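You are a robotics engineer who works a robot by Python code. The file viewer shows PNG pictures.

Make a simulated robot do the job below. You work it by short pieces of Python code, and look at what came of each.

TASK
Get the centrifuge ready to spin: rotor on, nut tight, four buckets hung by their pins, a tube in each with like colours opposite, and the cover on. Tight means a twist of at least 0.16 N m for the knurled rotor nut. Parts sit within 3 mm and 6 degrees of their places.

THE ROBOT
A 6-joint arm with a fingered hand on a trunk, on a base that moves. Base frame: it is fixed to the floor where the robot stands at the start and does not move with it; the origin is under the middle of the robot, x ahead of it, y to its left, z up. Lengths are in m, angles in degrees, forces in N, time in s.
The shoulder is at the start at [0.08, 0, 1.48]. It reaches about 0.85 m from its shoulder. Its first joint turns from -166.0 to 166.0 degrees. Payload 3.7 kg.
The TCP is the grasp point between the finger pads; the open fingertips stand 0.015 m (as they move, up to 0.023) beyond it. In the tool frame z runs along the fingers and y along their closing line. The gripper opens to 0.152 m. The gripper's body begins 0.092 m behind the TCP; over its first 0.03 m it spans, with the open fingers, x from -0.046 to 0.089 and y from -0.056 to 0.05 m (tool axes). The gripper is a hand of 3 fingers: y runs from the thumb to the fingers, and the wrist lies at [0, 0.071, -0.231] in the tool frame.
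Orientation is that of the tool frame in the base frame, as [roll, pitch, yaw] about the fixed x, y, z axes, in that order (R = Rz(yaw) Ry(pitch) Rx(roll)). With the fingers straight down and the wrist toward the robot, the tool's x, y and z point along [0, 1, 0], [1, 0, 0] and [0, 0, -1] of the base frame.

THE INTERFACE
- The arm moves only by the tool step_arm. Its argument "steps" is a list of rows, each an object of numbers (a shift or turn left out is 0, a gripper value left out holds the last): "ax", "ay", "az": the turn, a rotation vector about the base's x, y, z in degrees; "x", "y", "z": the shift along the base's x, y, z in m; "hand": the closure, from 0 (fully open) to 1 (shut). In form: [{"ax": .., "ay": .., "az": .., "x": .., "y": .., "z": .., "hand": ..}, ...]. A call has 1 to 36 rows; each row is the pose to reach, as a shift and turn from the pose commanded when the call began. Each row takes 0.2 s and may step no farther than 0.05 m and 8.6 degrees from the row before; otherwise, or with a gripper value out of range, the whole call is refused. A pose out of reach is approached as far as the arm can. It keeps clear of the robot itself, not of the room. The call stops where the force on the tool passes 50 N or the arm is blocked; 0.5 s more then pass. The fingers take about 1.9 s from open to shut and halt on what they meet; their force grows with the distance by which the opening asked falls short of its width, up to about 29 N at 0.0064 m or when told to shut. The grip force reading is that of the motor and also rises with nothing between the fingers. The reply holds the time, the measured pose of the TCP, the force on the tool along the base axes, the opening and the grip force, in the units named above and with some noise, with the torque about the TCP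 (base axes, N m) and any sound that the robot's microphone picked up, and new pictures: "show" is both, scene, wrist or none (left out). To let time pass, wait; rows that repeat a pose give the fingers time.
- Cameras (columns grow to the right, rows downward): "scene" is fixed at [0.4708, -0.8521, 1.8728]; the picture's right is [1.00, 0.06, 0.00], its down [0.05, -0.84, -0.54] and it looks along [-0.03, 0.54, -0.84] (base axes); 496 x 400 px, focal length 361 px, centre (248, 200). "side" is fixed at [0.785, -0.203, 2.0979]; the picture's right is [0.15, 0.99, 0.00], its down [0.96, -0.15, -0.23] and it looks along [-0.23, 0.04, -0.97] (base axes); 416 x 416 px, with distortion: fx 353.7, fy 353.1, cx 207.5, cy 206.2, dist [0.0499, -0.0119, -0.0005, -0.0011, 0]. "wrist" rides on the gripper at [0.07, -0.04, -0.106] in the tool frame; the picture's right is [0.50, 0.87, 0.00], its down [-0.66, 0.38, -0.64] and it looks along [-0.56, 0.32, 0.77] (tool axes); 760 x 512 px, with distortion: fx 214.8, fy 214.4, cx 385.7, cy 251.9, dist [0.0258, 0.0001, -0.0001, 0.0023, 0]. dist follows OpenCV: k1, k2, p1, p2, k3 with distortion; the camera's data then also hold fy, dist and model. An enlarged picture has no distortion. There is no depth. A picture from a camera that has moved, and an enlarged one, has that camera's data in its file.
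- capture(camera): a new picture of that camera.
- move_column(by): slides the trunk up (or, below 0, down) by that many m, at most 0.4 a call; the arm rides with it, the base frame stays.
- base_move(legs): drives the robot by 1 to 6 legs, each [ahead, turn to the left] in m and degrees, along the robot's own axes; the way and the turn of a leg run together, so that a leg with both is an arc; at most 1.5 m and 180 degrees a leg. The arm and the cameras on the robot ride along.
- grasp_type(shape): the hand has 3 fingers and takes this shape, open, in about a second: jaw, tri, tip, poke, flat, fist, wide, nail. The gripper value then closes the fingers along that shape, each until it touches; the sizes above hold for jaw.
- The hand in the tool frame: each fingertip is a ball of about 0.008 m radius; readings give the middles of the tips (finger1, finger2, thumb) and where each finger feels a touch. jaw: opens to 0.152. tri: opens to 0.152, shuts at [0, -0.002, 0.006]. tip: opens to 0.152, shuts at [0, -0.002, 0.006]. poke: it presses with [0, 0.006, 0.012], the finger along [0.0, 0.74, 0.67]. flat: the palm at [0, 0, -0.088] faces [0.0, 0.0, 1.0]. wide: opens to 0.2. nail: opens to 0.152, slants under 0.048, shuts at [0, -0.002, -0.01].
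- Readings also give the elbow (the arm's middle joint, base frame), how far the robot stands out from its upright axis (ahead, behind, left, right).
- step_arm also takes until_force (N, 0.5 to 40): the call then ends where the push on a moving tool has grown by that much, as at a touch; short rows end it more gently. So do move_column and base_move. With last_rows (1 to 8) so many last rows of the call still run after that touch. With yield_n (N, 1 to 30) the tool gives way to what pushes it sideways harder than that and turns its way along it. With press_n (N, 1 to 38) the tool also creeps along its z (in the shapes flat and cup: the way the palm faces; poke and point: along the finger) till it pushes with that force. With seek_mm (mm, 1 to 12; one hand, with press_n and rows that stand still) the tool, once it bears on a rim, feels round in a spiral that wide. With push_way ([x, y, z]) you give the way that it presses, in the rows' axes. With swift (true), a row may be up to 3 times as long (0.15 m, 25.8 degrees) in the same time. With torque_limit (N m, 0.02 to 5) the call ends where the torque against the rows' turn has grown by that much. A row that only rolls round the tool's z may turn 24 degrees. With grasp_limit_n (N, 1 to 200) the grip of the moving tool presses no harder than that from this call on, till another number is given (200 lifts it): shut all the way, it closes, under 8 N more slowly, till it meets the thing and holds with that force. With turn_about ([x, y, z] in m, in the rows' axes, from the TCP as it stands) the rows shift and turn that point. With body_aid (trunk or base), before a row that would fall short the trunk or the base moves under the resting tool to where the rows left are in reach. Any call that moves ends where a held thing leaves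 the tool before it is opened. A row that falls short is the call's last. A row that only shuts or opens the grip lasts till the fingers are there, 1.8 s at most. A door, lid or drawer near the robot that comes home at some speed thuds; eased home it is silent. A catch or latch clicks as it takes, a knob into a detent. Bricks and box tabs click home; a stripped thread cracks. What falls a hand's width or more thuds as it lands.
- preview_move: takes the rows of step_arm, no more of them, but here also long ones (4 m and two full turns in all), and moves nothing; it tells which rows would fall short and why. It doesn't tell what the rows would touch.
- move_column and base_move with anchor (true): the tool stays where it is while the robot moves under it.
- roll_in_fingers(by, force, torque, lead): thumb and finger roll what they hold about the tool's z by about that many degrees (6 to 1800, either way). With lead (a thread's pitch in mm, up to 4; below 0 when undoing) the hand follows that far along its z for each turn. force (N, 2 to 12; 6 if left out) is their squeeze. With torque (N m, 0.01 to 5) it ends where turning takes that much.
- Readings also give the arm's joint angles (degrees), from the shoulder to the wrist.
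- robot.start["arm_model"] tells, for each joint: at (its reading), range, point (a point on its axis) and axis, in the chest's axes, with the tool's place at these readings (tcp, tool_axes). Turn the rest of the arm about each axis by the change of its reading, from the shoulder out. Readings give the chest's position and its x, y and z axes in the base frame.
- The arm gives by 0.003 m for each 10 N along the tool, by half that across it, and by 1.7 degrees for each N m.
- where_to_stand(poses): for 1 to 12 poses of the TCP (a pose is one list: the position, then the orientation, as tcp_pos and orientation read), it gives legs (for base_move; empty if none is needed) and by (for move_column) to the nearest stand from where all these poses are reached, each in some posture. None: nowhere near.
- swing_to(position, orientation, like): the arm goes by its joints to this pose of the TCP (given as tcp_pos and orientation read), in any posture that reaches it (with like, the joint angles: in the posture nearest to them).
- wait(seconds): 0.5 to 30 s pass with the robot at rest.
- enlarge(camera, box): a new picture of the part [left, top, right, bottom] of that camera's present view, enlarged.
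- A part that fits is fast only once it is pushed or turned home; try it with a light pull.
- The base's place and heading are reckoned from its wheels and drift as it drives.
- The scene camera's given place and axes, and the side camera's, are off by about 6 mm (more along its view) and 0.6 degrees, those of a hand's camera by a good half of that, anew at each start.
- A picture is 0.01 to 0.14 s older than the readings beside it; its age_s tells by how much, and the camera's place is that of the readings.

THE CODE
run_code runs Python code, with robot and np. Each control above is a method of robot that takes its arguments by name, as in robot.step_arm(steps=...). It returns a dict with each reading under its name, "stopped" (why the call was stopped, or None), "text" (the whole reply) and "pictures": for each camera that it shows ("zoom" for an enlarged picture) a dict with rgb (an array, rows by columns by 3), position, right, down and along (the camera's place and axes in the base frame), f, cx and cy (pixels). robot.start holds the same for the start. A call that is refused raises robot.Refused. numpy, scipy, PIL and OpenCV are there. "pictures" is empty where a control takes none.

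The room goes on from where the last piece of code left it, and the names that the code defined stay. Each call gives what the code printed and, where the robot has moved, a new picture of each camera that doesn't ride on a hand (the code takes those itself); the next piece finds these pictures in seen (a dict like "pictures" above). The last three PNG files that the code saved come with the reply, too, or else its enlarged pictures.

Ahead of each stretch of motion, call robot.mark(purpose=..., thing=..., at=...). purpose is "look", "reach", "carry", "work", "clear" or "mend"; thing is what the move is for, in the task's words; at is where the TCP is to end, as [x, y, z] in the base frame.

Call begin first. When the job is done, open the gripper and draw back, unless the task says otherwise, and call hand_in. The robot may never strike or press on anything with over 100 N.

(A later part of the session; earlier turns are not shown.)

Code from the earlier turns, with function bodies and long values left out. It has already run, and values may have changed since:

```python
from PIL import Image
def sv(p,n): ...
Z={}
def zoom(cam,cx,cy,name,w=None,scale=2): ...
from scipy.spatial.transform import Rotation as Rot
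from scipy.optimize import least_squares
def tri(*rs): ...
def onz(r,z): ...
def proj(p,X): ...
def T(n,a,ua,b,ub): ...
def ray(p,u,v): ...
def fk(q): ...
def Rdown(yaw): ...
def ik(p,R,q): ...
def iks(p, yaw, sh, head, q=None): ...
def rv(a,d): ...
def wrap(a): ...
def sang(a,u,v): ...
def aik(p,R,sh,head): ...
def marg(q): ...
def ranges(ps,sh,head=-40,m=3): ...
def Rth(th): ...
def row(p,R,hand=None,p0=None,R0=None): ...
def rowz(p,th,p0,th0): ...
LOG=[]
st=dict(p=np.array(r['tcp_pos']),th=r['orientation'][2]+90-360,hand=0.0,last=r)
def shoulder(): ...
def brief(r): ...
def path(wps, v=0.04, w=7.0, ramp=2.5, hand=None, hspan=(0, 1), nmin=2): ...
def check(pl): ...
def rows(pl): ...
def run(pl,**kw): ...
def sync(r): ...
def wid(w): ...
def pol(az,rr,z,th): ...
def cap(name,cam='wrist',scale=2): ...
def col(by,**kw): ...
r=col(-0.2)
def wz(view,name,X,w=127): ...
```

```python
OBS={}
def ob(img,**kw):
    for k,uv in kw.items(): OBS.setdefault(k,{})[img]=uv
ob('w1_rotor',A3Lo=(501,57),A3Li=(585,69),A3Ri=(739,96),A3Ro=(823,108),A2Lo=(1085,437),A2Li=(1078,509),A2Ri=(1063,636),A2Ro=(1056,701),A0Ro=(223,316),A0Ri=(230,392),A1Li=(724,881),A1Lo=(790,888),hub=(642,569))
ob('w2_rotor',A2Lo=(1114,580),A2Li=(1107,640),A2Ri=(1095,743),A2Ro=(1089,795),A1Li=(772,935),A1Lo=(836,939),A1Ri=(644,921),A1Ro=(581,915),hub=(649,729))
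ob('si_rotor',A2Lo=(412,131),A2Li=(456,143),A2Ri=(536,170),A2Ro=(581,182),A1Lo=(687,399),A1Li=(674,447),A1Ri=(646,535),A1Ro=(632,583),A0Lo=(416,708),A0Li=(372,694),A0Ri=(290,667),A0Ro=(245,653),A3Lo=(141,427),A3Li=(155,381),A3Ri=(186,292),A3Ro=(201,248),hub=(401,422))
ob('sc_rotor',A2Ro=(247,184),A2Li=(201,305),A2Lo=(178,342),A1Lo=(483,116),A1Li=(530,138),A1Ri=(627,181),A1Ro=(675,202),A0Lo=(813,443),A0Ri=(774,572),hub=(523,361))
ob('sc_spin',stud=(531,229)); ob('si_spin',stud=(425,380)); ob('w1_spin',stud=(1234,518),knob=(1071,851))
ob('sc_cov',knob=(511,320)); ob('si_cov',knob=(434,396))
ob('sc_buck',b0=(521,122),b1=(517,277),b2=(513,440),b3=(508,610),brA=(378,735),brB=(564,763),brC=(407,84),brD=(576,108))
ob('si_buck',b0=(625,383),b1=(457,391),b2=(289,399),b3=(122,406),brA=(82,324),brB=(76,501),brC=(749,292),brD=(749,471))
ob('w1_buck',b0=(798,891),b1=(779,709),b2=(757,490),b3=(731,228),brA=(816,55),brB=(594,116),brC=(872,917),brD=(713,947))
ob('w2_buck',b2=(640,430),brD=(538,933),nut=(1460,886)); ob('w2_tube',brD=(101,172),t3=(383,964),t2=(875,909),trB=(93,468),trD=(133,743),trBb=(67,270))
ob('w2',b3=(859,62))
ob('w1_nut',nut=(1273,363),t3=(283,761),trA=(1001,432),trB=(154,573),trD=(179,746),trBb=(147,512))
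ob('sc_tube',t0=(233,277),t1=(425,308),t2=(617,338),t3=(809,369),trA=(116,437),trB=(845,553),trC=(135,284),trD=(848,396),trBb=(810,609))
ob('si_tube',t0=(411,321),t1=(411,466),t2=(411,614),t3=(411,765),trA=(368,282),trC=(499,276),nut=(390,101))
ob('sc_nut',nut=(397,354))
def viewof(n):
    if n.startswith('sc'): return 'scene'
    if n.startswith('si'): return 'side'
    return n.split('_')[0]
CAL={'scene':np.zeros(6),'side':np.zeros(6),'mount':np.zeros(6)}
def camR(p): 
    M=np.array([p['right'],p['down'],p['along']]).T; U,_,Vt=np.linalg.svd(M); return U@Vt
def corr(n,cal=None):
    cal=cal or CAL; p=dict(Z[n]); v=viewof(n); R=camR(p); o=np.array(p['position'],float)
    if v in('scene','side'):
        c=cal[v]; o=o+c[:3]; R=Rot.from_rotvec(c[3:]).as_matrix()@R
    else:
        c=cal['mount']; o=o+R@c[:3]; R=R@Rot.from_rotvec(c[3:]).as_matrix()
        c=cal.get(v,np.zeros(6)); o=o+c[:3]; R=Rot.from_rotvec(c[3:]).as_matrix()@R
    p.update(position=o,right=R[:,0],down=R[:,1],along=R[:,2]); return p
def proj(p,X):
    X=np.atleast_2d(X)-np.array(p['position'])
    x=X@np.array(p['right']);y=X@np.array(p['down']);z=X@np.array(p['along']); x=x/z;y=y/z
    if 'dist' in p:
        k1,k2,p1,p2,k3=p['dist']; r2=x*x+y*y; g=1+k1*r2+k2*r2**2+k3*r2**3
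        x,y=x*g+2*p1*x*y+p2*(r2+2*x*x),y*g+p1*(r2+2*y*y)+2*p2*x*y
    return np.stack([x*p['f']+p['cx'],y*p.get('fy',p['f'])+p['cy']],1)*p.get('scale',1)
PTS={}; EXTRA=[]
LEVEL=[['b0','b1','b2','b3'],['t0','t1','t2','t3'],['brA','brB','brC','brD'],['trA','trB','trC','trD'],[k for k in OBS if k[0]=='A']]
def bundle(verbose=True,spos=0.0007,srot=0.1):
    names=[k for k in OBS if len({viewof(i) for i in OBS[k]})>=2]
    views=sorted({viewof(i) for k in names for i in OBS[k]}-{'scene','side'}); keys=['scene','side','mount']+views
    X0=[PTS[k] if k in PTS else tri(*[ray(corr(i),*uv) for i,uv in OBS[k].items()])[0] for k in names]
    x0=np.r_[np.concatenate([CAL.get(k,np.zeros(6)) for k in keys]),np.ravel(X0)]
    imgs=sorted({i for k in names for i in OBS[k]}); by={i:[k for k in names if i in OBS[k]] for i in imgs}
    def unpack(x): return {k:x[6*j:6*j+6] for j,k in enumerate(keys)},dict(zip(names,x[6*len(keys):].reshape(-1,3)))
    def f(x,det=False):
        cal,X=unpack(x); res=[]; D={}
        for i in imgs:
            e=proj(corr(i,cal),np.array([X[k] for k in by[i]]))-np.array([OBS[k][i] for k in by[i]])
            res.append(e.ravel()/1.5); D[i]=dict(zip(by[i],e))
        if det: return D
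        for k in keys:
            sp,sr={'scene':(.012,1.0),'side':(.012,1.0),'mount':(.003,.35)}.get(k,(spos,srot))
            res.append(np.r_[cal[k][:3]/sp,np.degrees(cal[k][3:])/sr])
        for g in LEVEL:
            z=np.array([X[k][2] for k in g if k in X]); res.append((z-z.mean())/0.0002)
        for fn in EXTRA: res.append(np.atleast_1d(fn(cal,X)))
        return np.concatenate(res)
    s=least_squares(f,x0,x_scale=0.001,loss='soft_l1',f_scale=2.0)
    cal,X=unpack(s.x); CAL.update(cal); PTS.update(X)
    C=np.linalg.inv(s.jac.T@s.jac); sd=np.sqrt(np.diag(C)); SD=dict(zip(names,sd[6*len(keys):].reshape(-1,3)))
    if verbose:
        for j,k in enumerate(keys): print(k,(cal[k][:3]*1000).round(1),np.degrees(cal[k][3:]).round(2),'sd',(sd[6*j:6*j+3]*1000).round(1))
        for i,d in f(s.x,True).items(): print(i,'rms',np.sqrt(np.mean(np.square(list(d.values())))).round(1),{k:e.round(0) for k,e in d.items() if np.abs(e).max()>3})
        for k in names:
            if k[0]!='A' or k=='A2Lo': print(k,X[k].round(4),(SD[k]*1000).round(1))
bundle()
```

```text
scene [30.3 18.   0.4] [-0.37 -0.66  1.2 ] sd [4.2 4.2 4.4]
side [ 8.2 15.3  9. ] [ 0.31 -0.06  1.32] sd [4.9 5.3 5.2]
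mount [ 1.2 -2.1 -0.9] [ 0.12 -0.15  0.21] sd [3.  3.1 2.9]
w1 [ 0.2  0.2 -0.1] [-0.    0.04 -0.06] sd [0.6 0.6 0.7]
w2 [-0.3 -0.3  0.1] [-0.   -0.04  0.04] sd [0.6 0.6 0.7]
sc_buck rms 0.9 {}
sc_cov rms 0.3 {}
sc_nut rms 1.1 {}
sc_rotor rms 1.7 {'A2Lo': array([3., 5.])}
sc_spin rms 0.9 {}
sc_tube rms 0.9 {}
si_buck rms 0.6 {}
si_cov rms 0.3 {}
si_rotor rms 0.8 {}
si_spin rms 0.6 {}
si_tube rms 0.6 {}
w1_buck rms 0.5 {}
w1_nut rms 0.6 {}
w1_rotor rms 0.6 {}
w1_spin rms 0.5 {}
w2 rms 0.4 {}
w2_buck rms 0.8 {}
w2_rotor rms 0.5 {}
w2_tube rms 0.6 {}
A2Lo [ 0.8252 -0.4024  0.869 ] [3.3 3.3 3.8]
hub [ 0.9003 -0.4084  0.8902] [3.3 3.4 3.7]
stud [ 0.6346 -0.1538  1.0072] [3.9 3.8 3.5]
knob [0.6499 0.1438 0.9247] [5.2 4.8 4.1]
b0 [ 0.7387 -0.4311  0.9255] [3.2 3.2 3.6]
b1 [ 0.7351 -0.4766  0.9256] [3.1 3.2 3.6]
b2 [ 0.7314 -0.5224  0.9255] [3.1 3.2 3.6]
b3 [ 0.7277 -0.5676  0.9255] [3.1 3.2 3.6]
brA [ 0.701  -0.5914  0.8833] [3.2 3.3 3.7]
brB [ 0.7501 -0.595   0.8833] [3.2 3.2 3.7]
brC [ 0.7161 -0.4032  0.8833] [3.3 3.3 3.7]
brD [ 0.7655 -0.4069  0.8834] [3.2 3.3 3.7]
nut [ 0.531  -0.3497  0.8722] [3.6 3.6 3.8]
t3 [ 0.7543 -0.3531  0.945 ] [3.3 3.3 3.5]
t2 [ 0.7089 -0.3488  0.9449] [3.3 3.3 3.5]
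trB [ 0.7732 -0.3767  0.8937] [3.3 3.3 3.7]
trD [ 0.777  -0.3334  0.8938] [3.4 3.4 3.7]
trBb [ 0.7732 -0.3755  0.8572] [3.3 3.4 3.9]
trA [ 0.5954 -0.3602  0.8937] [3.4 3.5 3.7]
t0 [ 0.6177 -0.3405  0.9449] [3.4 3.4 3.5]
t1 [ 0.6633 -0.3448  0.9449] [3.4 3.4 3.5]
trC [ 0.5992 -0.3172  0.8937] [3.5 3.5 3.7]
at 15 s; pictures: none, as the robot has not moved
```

```python
def toolpose(r): return np.array(r['tcp_pos']),Rot.from_euler('xyz',r['orientation'],degrees=True).as_matrix()
r2=Z['w2']['read']; print(r2['fingertips']); tp,tR=toolpose(r2)
print('cam in tool',tR.T@(Z['w2']['position']-tp), (tR.T@camR(Z['w2'])).T)
SIL={2:('w2_rotor',[(722,183),(775,208),(822,254),(848,305),(856,365),(845,410),(815,452)]),
 1:('w2_rotor',[(1108,912),(1117,878),(1143,848),(1180,830),(1224,821),(1268,830),(1305,848),(1332,880),(1341,915)]),
 0:('w2_buck',[(665,730),(635,745),(607,775),(595,810),(592,845),(602,875),(625,895)])}
for k,(im,pts) in SIL.items():
    c=tp+tR@np.array(r2['fingertips'][k])
    for nm,p in (('raw',Z[im]),('corr',corr(im))):
        print(k,nm,proj(p,c).round(0),[round(1000*np.linalg.norm(np.cross(c-o,d)),1) for o,d in [ray(p,*uv) for uv in pts]])
```

```text
[[0.0328, 0.019, 0.0059], [-0.0328, 0.0186, 0.0062], [0.0005, -0.0381, 0.0062]]
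cam in tool [ 0.0701 -0.0398 -0.1069] [[ 0.4984  0.8669 -0.0001]
 [-0.6628  0.381  -0.6447]
 [-0.5588  0.3214  0.7645]]
2 raw [[818. 321.]] [np.float64(11.4), np.float64(8.4), np.float64(4.8), np.float64(2.4), np.float64(4.1), np.float64(6.7), np.float64(9.5)]
2 corr [[809. 360.]] [np.float64(13.6), np.float64(11.0), np.float64(7.8), np.float64(5.0), np.float64(3.4), np.float64(4.4), np.float64(6.8)]
1 raw [[1265.  862.]] [np.float64(15.4), np.float64(14.0), np.float64(11.6), np.float64(8.6), np.float64(5.5), np.float64(3.1), np.float64(4.1), np.float64(6.6), np.float64(8.7)]
1 corr [[1256.  889.]] [np.float64(14.2), np.float64(13.2), np.float64(11.4), np.float64(9.1), np.float64(7.1), np.float64(5.7), np.float64(6.1), np.float64(7.3), np.float64(8.5)]
0 raw [[681. 816.]] [np.float64(10.6), np.float64(10.5), np.float64(10.5), np.float64(10.6), np.float64(11.4), np.float64(12.0), np.float64(11.8)]
0 corr [[670. 837.]] [np.float64(13.1), np.float64(12.2), np.float64(11.2), np.float64(10.0), np.float64(9.7), np.float64(9.6), np.float64(9.0)]
at 15 s; pictures: none, as the robot has not moved
```

```python
def sym(img,view,uv,d):
    tp,tR=toolpose(Z[view]['read']); n=tR@np.array([0.5,0.866,0])
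    def fn(cal,X):
        c=dict(cal); c[view]=np.zeros(6)
        o,dd=ray(corr(img,c),*uv); return (o+d*dd-tp)@n/0.0008
    return fn
EXTRA[:]=[sym('w1_spin','w1',(227,440),0.155),sym('w1_spin','w1',(220,1000),0.125),sym('w2_rotor','w2',(1224,900),0.16)]
bundle()
def rotorfit(X):
    ks=[k for k in X if k[0]=='A' and len(k)==4]
    def m(x,k):
        a=np.radians(x[2]+90*int(k[1])); s=1 if k[2]=='L' else -1; w=x[4] if k[3]=='i' else x[5]
        return x[:2]+x[3]*np.array([np.cos(a),np.sin(a)])+s*w*np.array([-np.sin(a),np.cos(a)])
    s=least_squares(lambda x:np.concatenate([m(x,k)-X[k][:2] for k in ks]),[.9,-.41,-25,.07,.012,.025]); return s.x,np.abs(s.fun).max()
print(rotorfit(PTS))
zoom('side',209.5,239,'si_sq',w=16); zoom('scene',305,174,'sc_sq',w=20)
Image.open('w1_spin.png').crop((1080,300,1290,560)).resize((840,1040),Image.BICUBIC).save('crop.png')
```

```text
scene [28.9 18.1  0.4] [-0.36 -0.63  1.25] sd [3.5 4.1 4.4]
side [ 6.4 15.7  9. ] [ 0.31 -0.03  1.37] sd [3.9 5.2 5.2]
mount [ 3.1 -2.1 -0.9] [ 0.12 -0.09  0.2 ] sd [0.9 3.1 2.9]
w1 [ 0.2  0.2 -0.1] [-0.01  0.04 -0.07] sd [0.6 0.6 0.7]
w2 [-0.3 -0.2  0.1] [-0.   -0.04  0.04] sd [0.6 0.6 0.7]
sc_buck rms 0.9 {}
sc_cov rms 0.3 {}
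sc_nut rms 1.1 {}
sc_rotor rms 1.7 {'A2Lo': array([3., 5.])}
sc_spin rms 0.9 {}
sc_tube rms 0.9 {}
si_buck rms 0.6 {}
si_cov rms 0.3 {}
si_rotor rms 0.8 {}
si_spin rms 0.6 {}
si_tube rms 0.6 {}
w1_buck rms 0.5 {}
w1_nut rms 0.6 {}
w1_rotor rms 0.6 {}
w1_spin rms 0.5 {}
w2 rms 0.4 {}
w2_buck rms 0.7 {}
w2_rotor rms 0.5 {}
w2_tube rms 0.5 {}
A2Lo [ 0.823  -0.4018  0.8689] [1.3 3.2 3.8]
hub [ 0.8981 -0.4078  0.8901] [1.4 3.3 3.7]
stud [ 0.6323 -0.1534  1.0072] [2.2 3.7 3.5]
knob [0.6472 0.1443 0.9248] [3.7 4.8 4.1]
b0 [ 0.7365 -0.4306  0.9255] [1.2 3.2 3.6]
b1 [ 0.733  -0.4761  0.9255] [1.2 3.1 3.6]
b2 [ 0.7293 -0.5219  0.9255] [1.3 3.1 3.6]
b3 [ 0.7257 -0.5671  0.9255] [1.4 3.1 3.6]
brA [ 0.6989 -0.5909  0.8833] [1.5 3.2 3.7]
brB [ 0.7481 -0.5945  0.8833] [1.5 3.2 3.7]
brC [ 0.7139 -0.4027  0.8833] [1.3 3.2 3.7]
brD [ 0.7633 -0.4064  0.8833] [1.3 3.2 3.7]
nut [ 0.5287 -0.3494  0.8723] [1.8 3.6 3.8]
t3 [ 0.7521 -0.3525  0.945 ] [1.3 3.2 3.5]
t2 [ 0.7067 -0.3483  0.945 ] [1.4 3.3 3.5]
trB [ 0.771  -0.3762  0.8937] [1.3 3.2 3.7]
trD [ 0.7748 -0.3329  0.8938] [1.4 3.3 3.7]
trBb [ 0.771  -0.3749  0.8572] [1.3 3.3 3.9]
trA [ 0.5931 -0.3598  0.8938] [1.6 3.4 3.7]
t0 [ 0.6154 -0.34    0.9449] [1.6 3.4 3.5]
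t1 [ 0.6611 -0.3443  0.9449] [1.4 3.3 3.5]
trC [ 0.5969 -0.3168  0.8937] [1.7 3.5 3.7]
(array([  0.8985,  -0.4078, -23.6756,   0.0715,   0.012 ,   0.0247]), np.float64(0.00036424135076418285))
at 15 s; pictures: si_sq.png, sc_sq.png, crop.png
```

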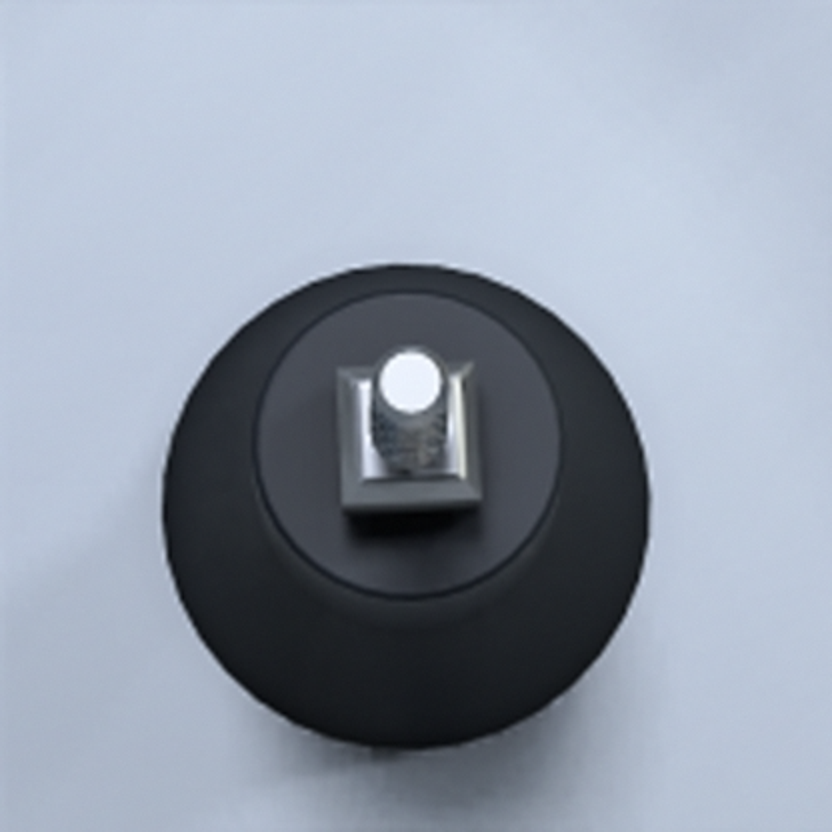

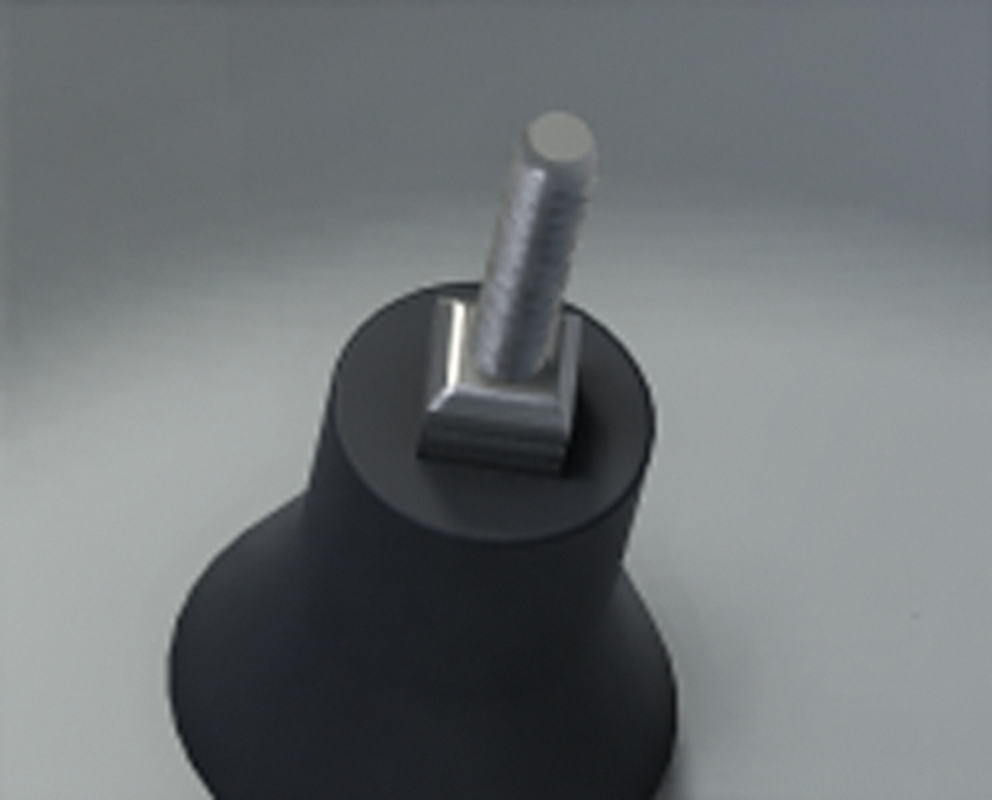

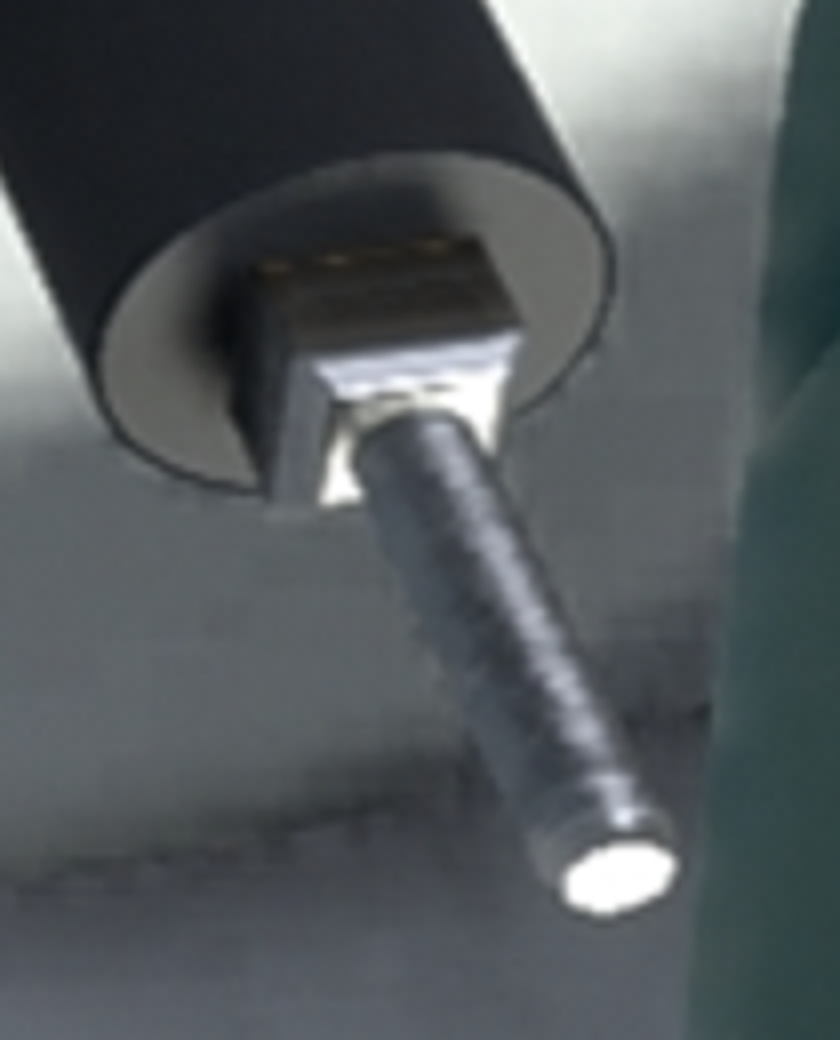

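```python
def TC(*obs): return tri(*[ray(corr(i),u,v) for i,u,v in obs])
def OZ(i,u,v,z): return onz(ray(corr(i),u,v),z)
def ang(a,b): return np.degrees(np.arctan2(b[1]-a[1],b[0]-a[0]))
sho=TC(('si_sq',407,445),('sc_sq',494,412),('w1_spin',1080+355/4,300+323/4)); print('shoulder',sho)
print('stud',TC(('si_sq',411,382),('sc_sq',559,137),('w1_spin',1080+619/4,300+877/4)))
zs=sho[0][2]
a,b=OZ('sc_sq',417,458,zs),OZ('sc_sq',562,474,zs); print(a,b,ang(a,b),np.linalg.norm(a-b))
a,b=OZ('si_sq',342,510,zs),OZ('si_sq',483,503,zs); print(ang(a,b)-90,np.linalg.norm(a-b))
a,b=OZ('si_sq',337,368,zs+.008),OZ('si_sq',475,361,zs+.008); print(ang(a,b)-90,np.linalg.norm(a-b))
a,b=OZ('w1_spin',1080+523/4,300+328/4,zs+.008),OZ('w1_spin',1080+297/4,300+357/4,zs+.008); print(ang(a,b),np.linalg.norm(a-b))
print('racks',ang(PTS['trA'],PTS['trB']),ang(PTS['b3'],PTS['b0'])-90)
def circ(i,pts,z):
    P=np.array([OZ(i,u,v,z)[:2] for u,v in pts]); s=least_squares(lambda x:np.linalg.norm(P-x[:2],axis=1)-x[2],np.r_[P.mean(0),0.01]); return s.x,np.abs(s.fun).max().round(4)
print('hub',circ('w1_rotor',[(545,560),(635,477),(735,580),(650,656)],0.890))
# bowl rim
for z in (0.97,0.98,0.99):
    print(z,circ('si_bowl',[(420,68),(79,410),(765,410),(420,748),(178,168),(663,168)],z),circ('sc_spin',[(4,265),(530,716),(160,570),(850,640)],z),circ('w1_spin',[(657,500),(1080,749),(760,670),(900,727)],z))
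```

```text
shoulder (array([ 0.6324, -0.1534,  0.9639]), [np.float64(0.0), np.float64(0.1), np.float64(0.1)])
stud (array([ 0.6324, -0.1534,  1.0076]), [np.float64(0.1), np.float64(0.2), np.float64(0.1)])
[ 0.6249 -0.1595  0.9639] [ 0.639  -0.1602  0.9639] -2.733467526584416 0.01409761378307936
-4.377689253132871 0.014337679972163815
-4.303134225326843 0.013976396875785703
-4.228969159962845 0.01336941058998823
racks -5.255097903971357 -4.54134058847994
hub (array([ 0.8983, -0.4079,  0.0158]), np.float64(0.0001))
0.97 (array([ 0.6299, -0.153 ,  0.133 ]), np.float64(0.0004)) (array([ 0.6336, -0.1405,  0.1321]), np.float64(0.0004)) (array([ 0.6225, -0.1372,  0.1408]), np.float64(0.0008))
0.98 (array([ 0.6313, -0.1533,  0.1318]), np.float64(0.0004)) (array([ 0.6321, -0.1481,  0.1306]), np.float64(0.0004)) (array([ 0.6266, -0.1501,  0.1365]), np.float64(0.0008))
0.99 (array([ 0.6327, -0.1536,  0.1307]), np.float64(0.0004)) (array([ 0.6306, -0.1558,  0.1291]), np.float64(0.0004)) (array([ 0.6306, -0.163 ,  0.1322]), np.float64(0.0008))
at 15 s; pictures: none, as the robot has not moved
```

```python
robot.mark(purpose='reach',thing='rotor',at=[0.898,-0.408,0.887])
pl=path([[0.8983,-0.4078,0.992,-30]],v=0.035); print(check(pl))
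sh,hd=shoulder(); print(aik([0.8983,-0.4078,0.8865],Rth(-30),sh-[0,0,0.07],hd))
r=run(pl); r=col(-0.07); print(r['fingertips'])
cap('w3'); Z['w3']['read']=r
wz('w3','w3_rotor',[0.8983,-0.4078,0.88],w=300)
```

```text
(7, np.float64(14.5), 0, array([ -37.,   46.,   87.,  -19.,  -97., -158.]))
[ -44.5096   61.6122   44.1591  -16.4835  -69.177  -154.8389]
time_s:16.5 | tcp_pos:[0.8973, -0.4085, 0.9923] | orientation:[180.0, -0.1, -120.3] | contact_force:[-0.3, 1.2, 0.3] | torque:[0.01, 0.02, 0.02] | gripper_width:0.0599 | grip_force:0.1 | joint angles:[-44.7, 63.1, 0.0, 48.6, -16.3, -75.1, -156.2] | stopped: None
    {"joints allow a turn about the tool's z of": [30.0, -10.0]}
time_s:17.9 | tcp_pos:[0.8969, -0.4073, 0.9228] | orientation:[-179.9, 0.0, -120.3] | contact_force:[0.1, -0.7, 0.5] | torque:[0.0, -0.01, 0.01] | gripper_width:0.0599 | grip_force:0.1 | joint angles:[-44.7, 63.3, 0.0, 49.0, -16.3, -75.5, -156.2] | stopped: None
[0.2101, -0.2551, 1.209] [-0.57, 0.27]
[[0.0328, 0.019, 0.0059], [-0.0328, 0.0186, 0.0062], [0.0005, -0.0381, 0.0062]]
at 18 s; pictures: scene, side, w3.png, w3_rotor.png
```

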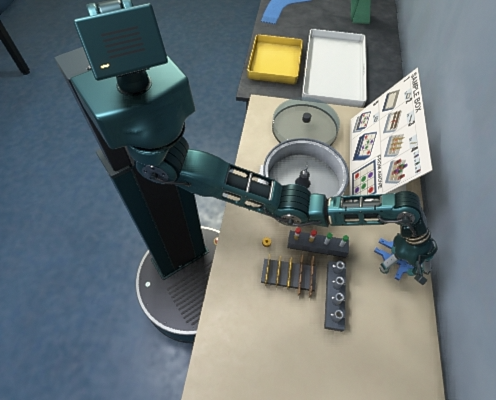

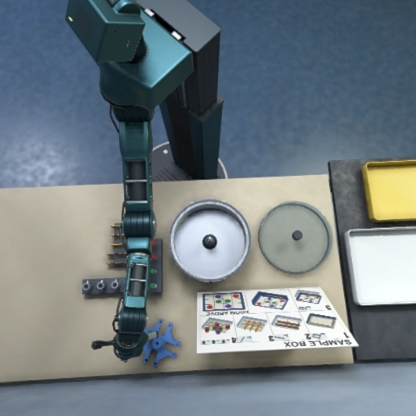

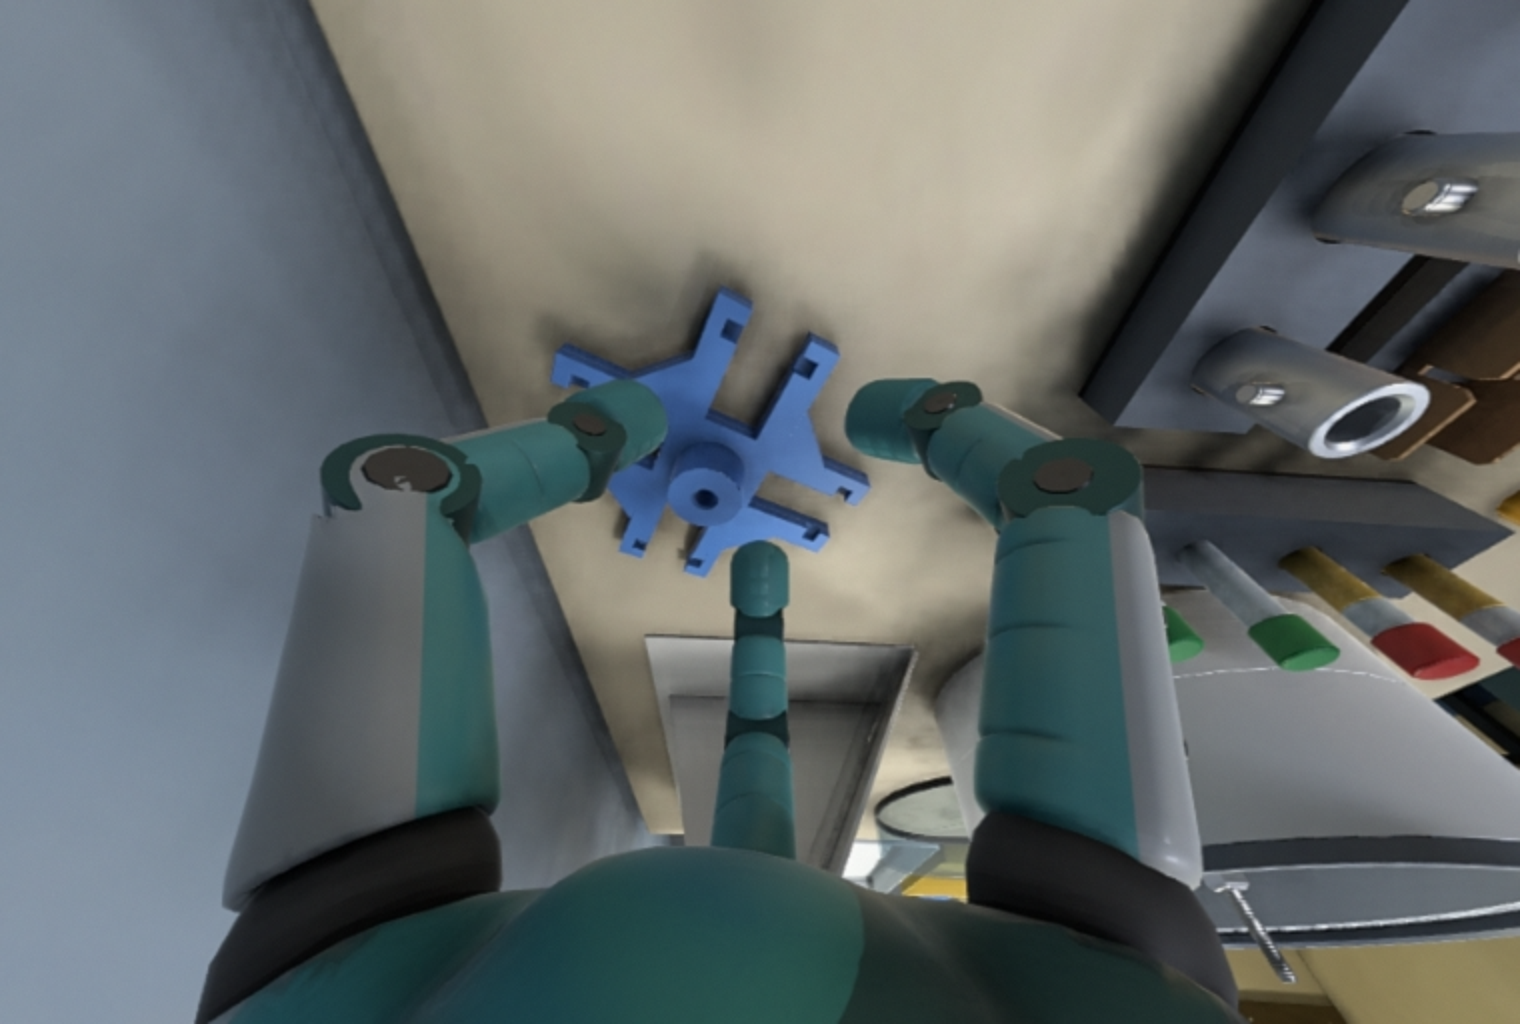

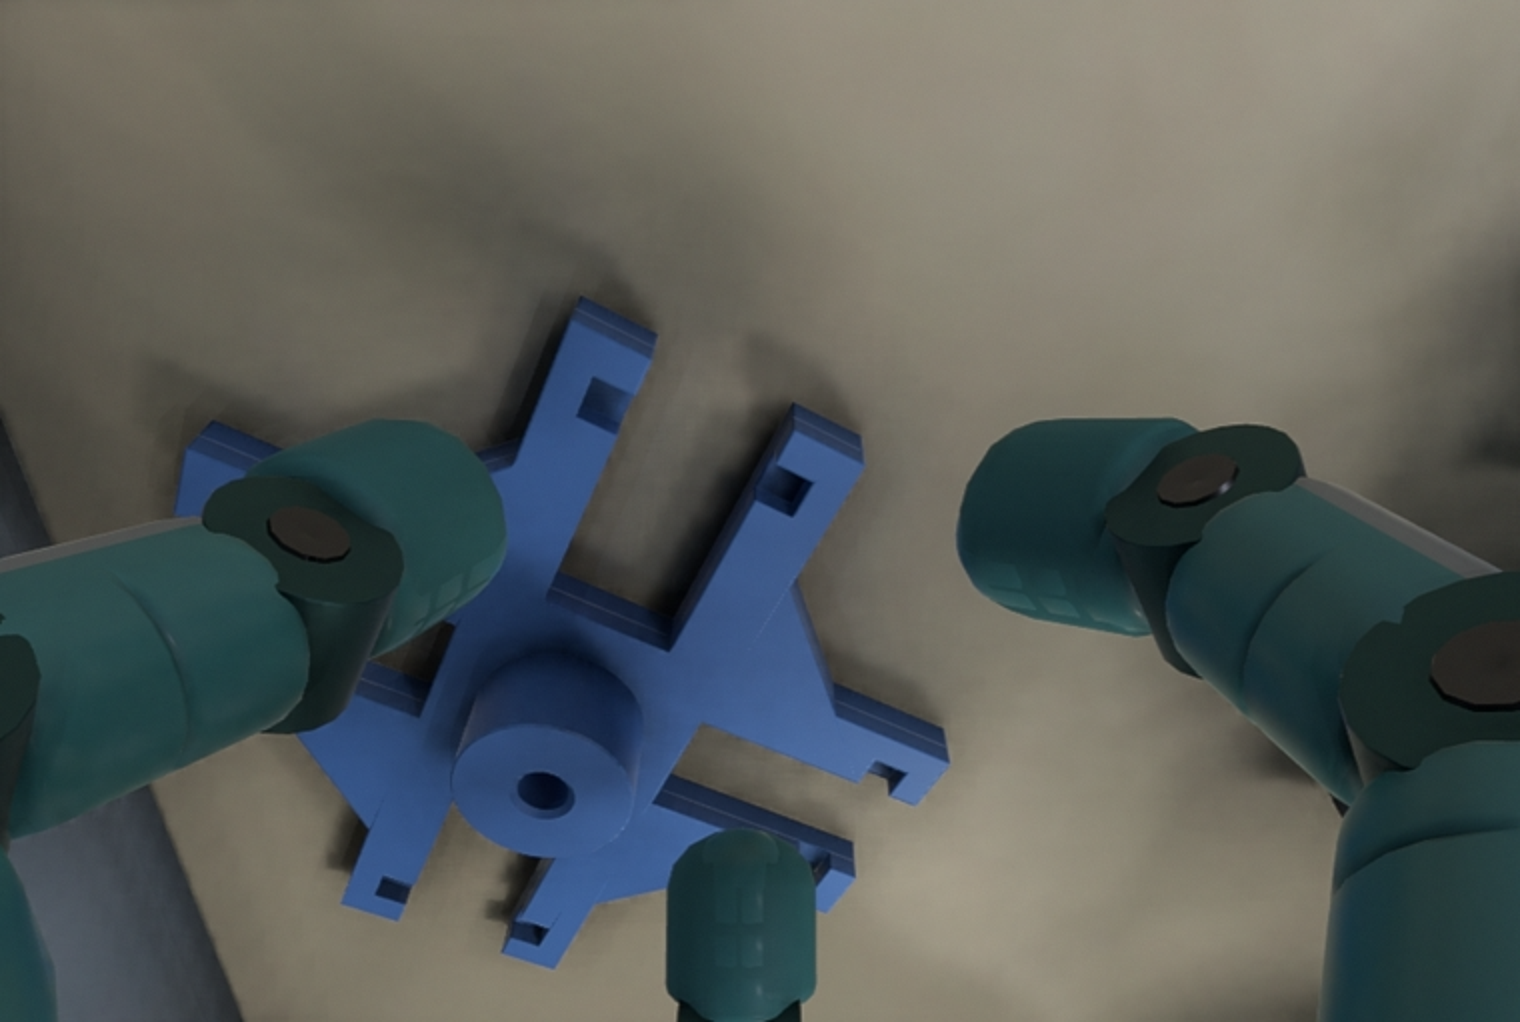

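```python
zoom('side',150,340,'si_rotor2'); zoom('scene',400,265,'sc_rotor2')
print(proj(corr('si_rotor2'),[PTS[k] for k in('hub','A1Lo','A1Ro','A0Lo')]),proj(corr('sc_rotor2'),[PTS[k] for k in('hub','A2Lo','A2Ro','A3Ro')]))
print(proj(corr('w3'),[PTS[k] for k in('hub','b0','t2','t1','stud','brD')]))
for l in LOG[-3:]: print(l['text'])
```

```text
[[318.4145 350.1982]
 [604.2799 329.242 ]
 [548.9746 511.1652]
 [333.4431 635.5771]] [[416.0056 422.0132]
 [ 72.6229 406.6749]
 [137.3532 243.0413]
 [198.1698 658.2208]]
[[ 759.6316  433.9369]
 [1388.1981  420.0319]
 [1323.3616  662.108 ]
 [1461.8214  671.3496]
 [1299.5706  988.2868]
 [1121.5986  424.2171]]
time_s: 14.9
tcp_pos: [0.7786, -0.4793, 0.9908]
orientation: [-179.9, -0.3, -135.1]
contact_force: [-0.2, -0.1, -0.3]
torque: [0.01, -0.02, 0.02]
gripper_width: 0.0599
grip_force: 0.2
shape: tip
fingertips: [[0.0328, 0.019, 0.0059], [-0.0328, 0.0186, 0.0062], [0.0005, -0.0381, 0.0062]]
joint angles: [-36.7, 45.2, 0.0, 88.4, -20.2, -97.7, -157.6]
elbow: [0.524, -0.3795, 1.065]
trunk travel left (down, up): [-0.64, 0.2]
robot x, y, heading: [0.2082, -0.2541, -49.9]
stands out: [0.614, 0.268, 0.36, 0.304]
chest position: [0.2102, -0.2545, 1.2811]
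chest axes: [[0.6412, -0.7674, 0.0002], [0.7674, 0.6412, 0.0], [-0.0001, 0.0001, 1.0]]
time_s: 16.5
tcp_pos: [0.8973, -0.4085, 0.9923]
orientation: [180.0, -0.1, -120.3]
contact_force: [-0.3, 1.2, 0.3]
torque: [0.01, 0.02, 0.02]
gripper_width: 0.0599
grip_force: 0.1
shape: tip
fingertips: [[0.0328, 0.019, 0.0059], [-0.0328, 0.0186, 0.0062], [0.0005, -0.0381, 0.0062]]
joint angles: [-44.7, 63.1, 0.0, 48.6, -16.3, -75.1, -156.2]
elbow: [0.5825, -0.3461, 1.1575]
joints allow a turn about the tool's z of: [30.0, -10.0]
trunk travel left (down, up): [-0.64, 0.2]
robot x, y, heading: [0.2082, -0.2541, -49.9]
stands out: [0.643, 0.268, 0.486, 0.304]
chest position: [0.2104, -0.2546, 1.2811]
chest axes: [[0.6412, -0.7674, 0.0], [0.7674, 0.6412, -0.0001], [0.0001, 0.0001, 1.0]]
time_s: 17.9
tcp_pos: [0.8969, -0.4073, 0.9228]
orientation: [-179.9, 0.0, -120.3]
contact_force: [0.1, -0.7, 0.5]
torque: [0.0, -0.01, 0.01]
gripper_width: 0.0599
grip_force: 0.1
shape: tip
fingertips: [[0.0328, 0.019, 0.0059], [-0.0328, 0.0186, 0.0062], [0.0005, -0.0381, 0.0062]]
joint angles: [-44.7, 63.3, 0.0, 49.0, -16.3, -75.5, -156.2]
elbow: [0.5781, -0.3467, 1.0847]
trunk travel left (down, up): [-0.57, 0.27]
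robot x, y, heading: [0.2082, -0.2541, -49.9]
stands out: [0.643, 0.268, 0.486, 0.304]
chest position: [0.2101, -0.2551, 1.209]
chest axes: [[0.6412, -0.7674, 0.0001], [0.7674, 0.6412, -0.0001], [0.0, 0.0001, 1.0]]
at 18 s; pictures: si_rotor2.png, sc_rotor2.png
```

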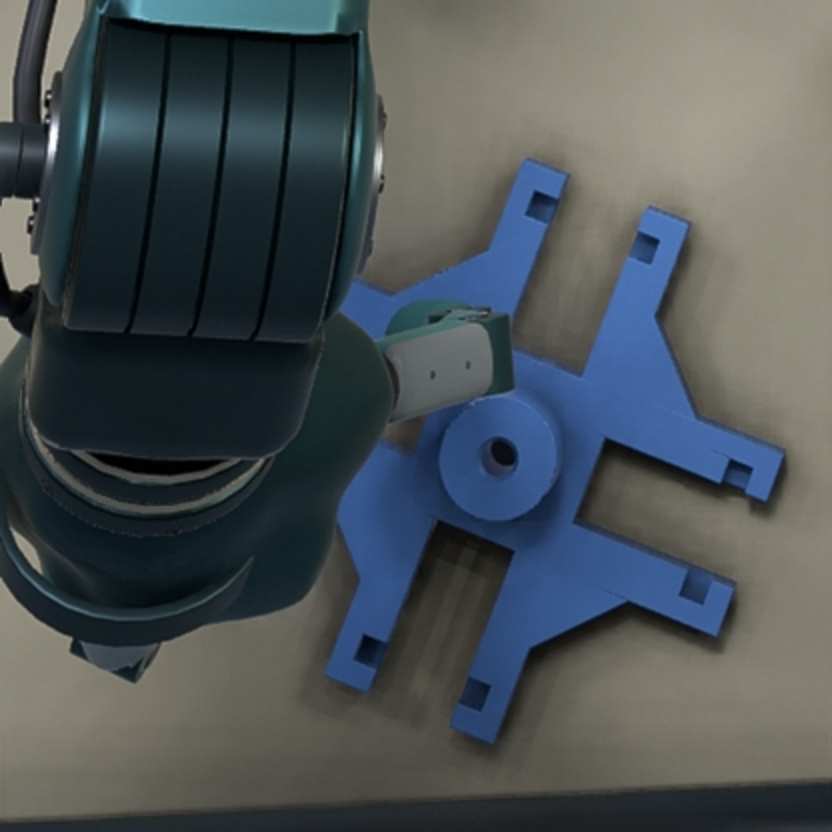

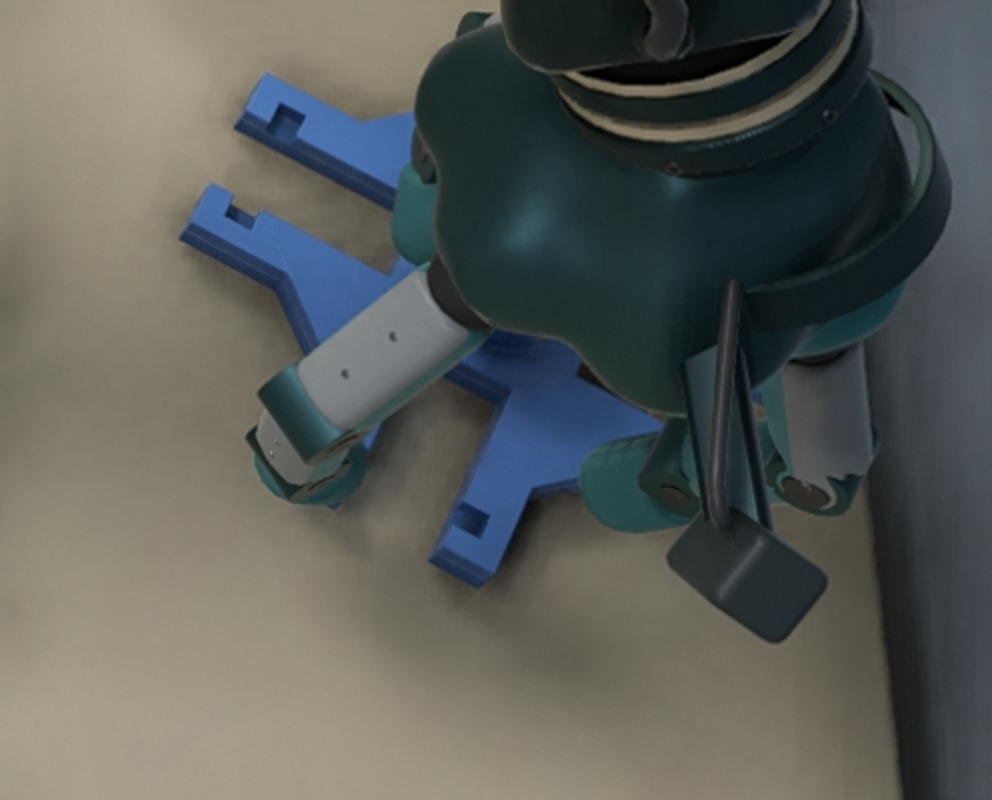

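```python
wz('w3','w3_buck',[0.73,-0.42,0.90],w=200); wz('w3','w3_tube',[0.68,-0.345,0.93],w=200); wz('w3','w3_stud',PTS['stud'],w=127)
```

```text
at 18 s; pictures: w3_buck.png, w3_tube.png, w3_stud.png
```

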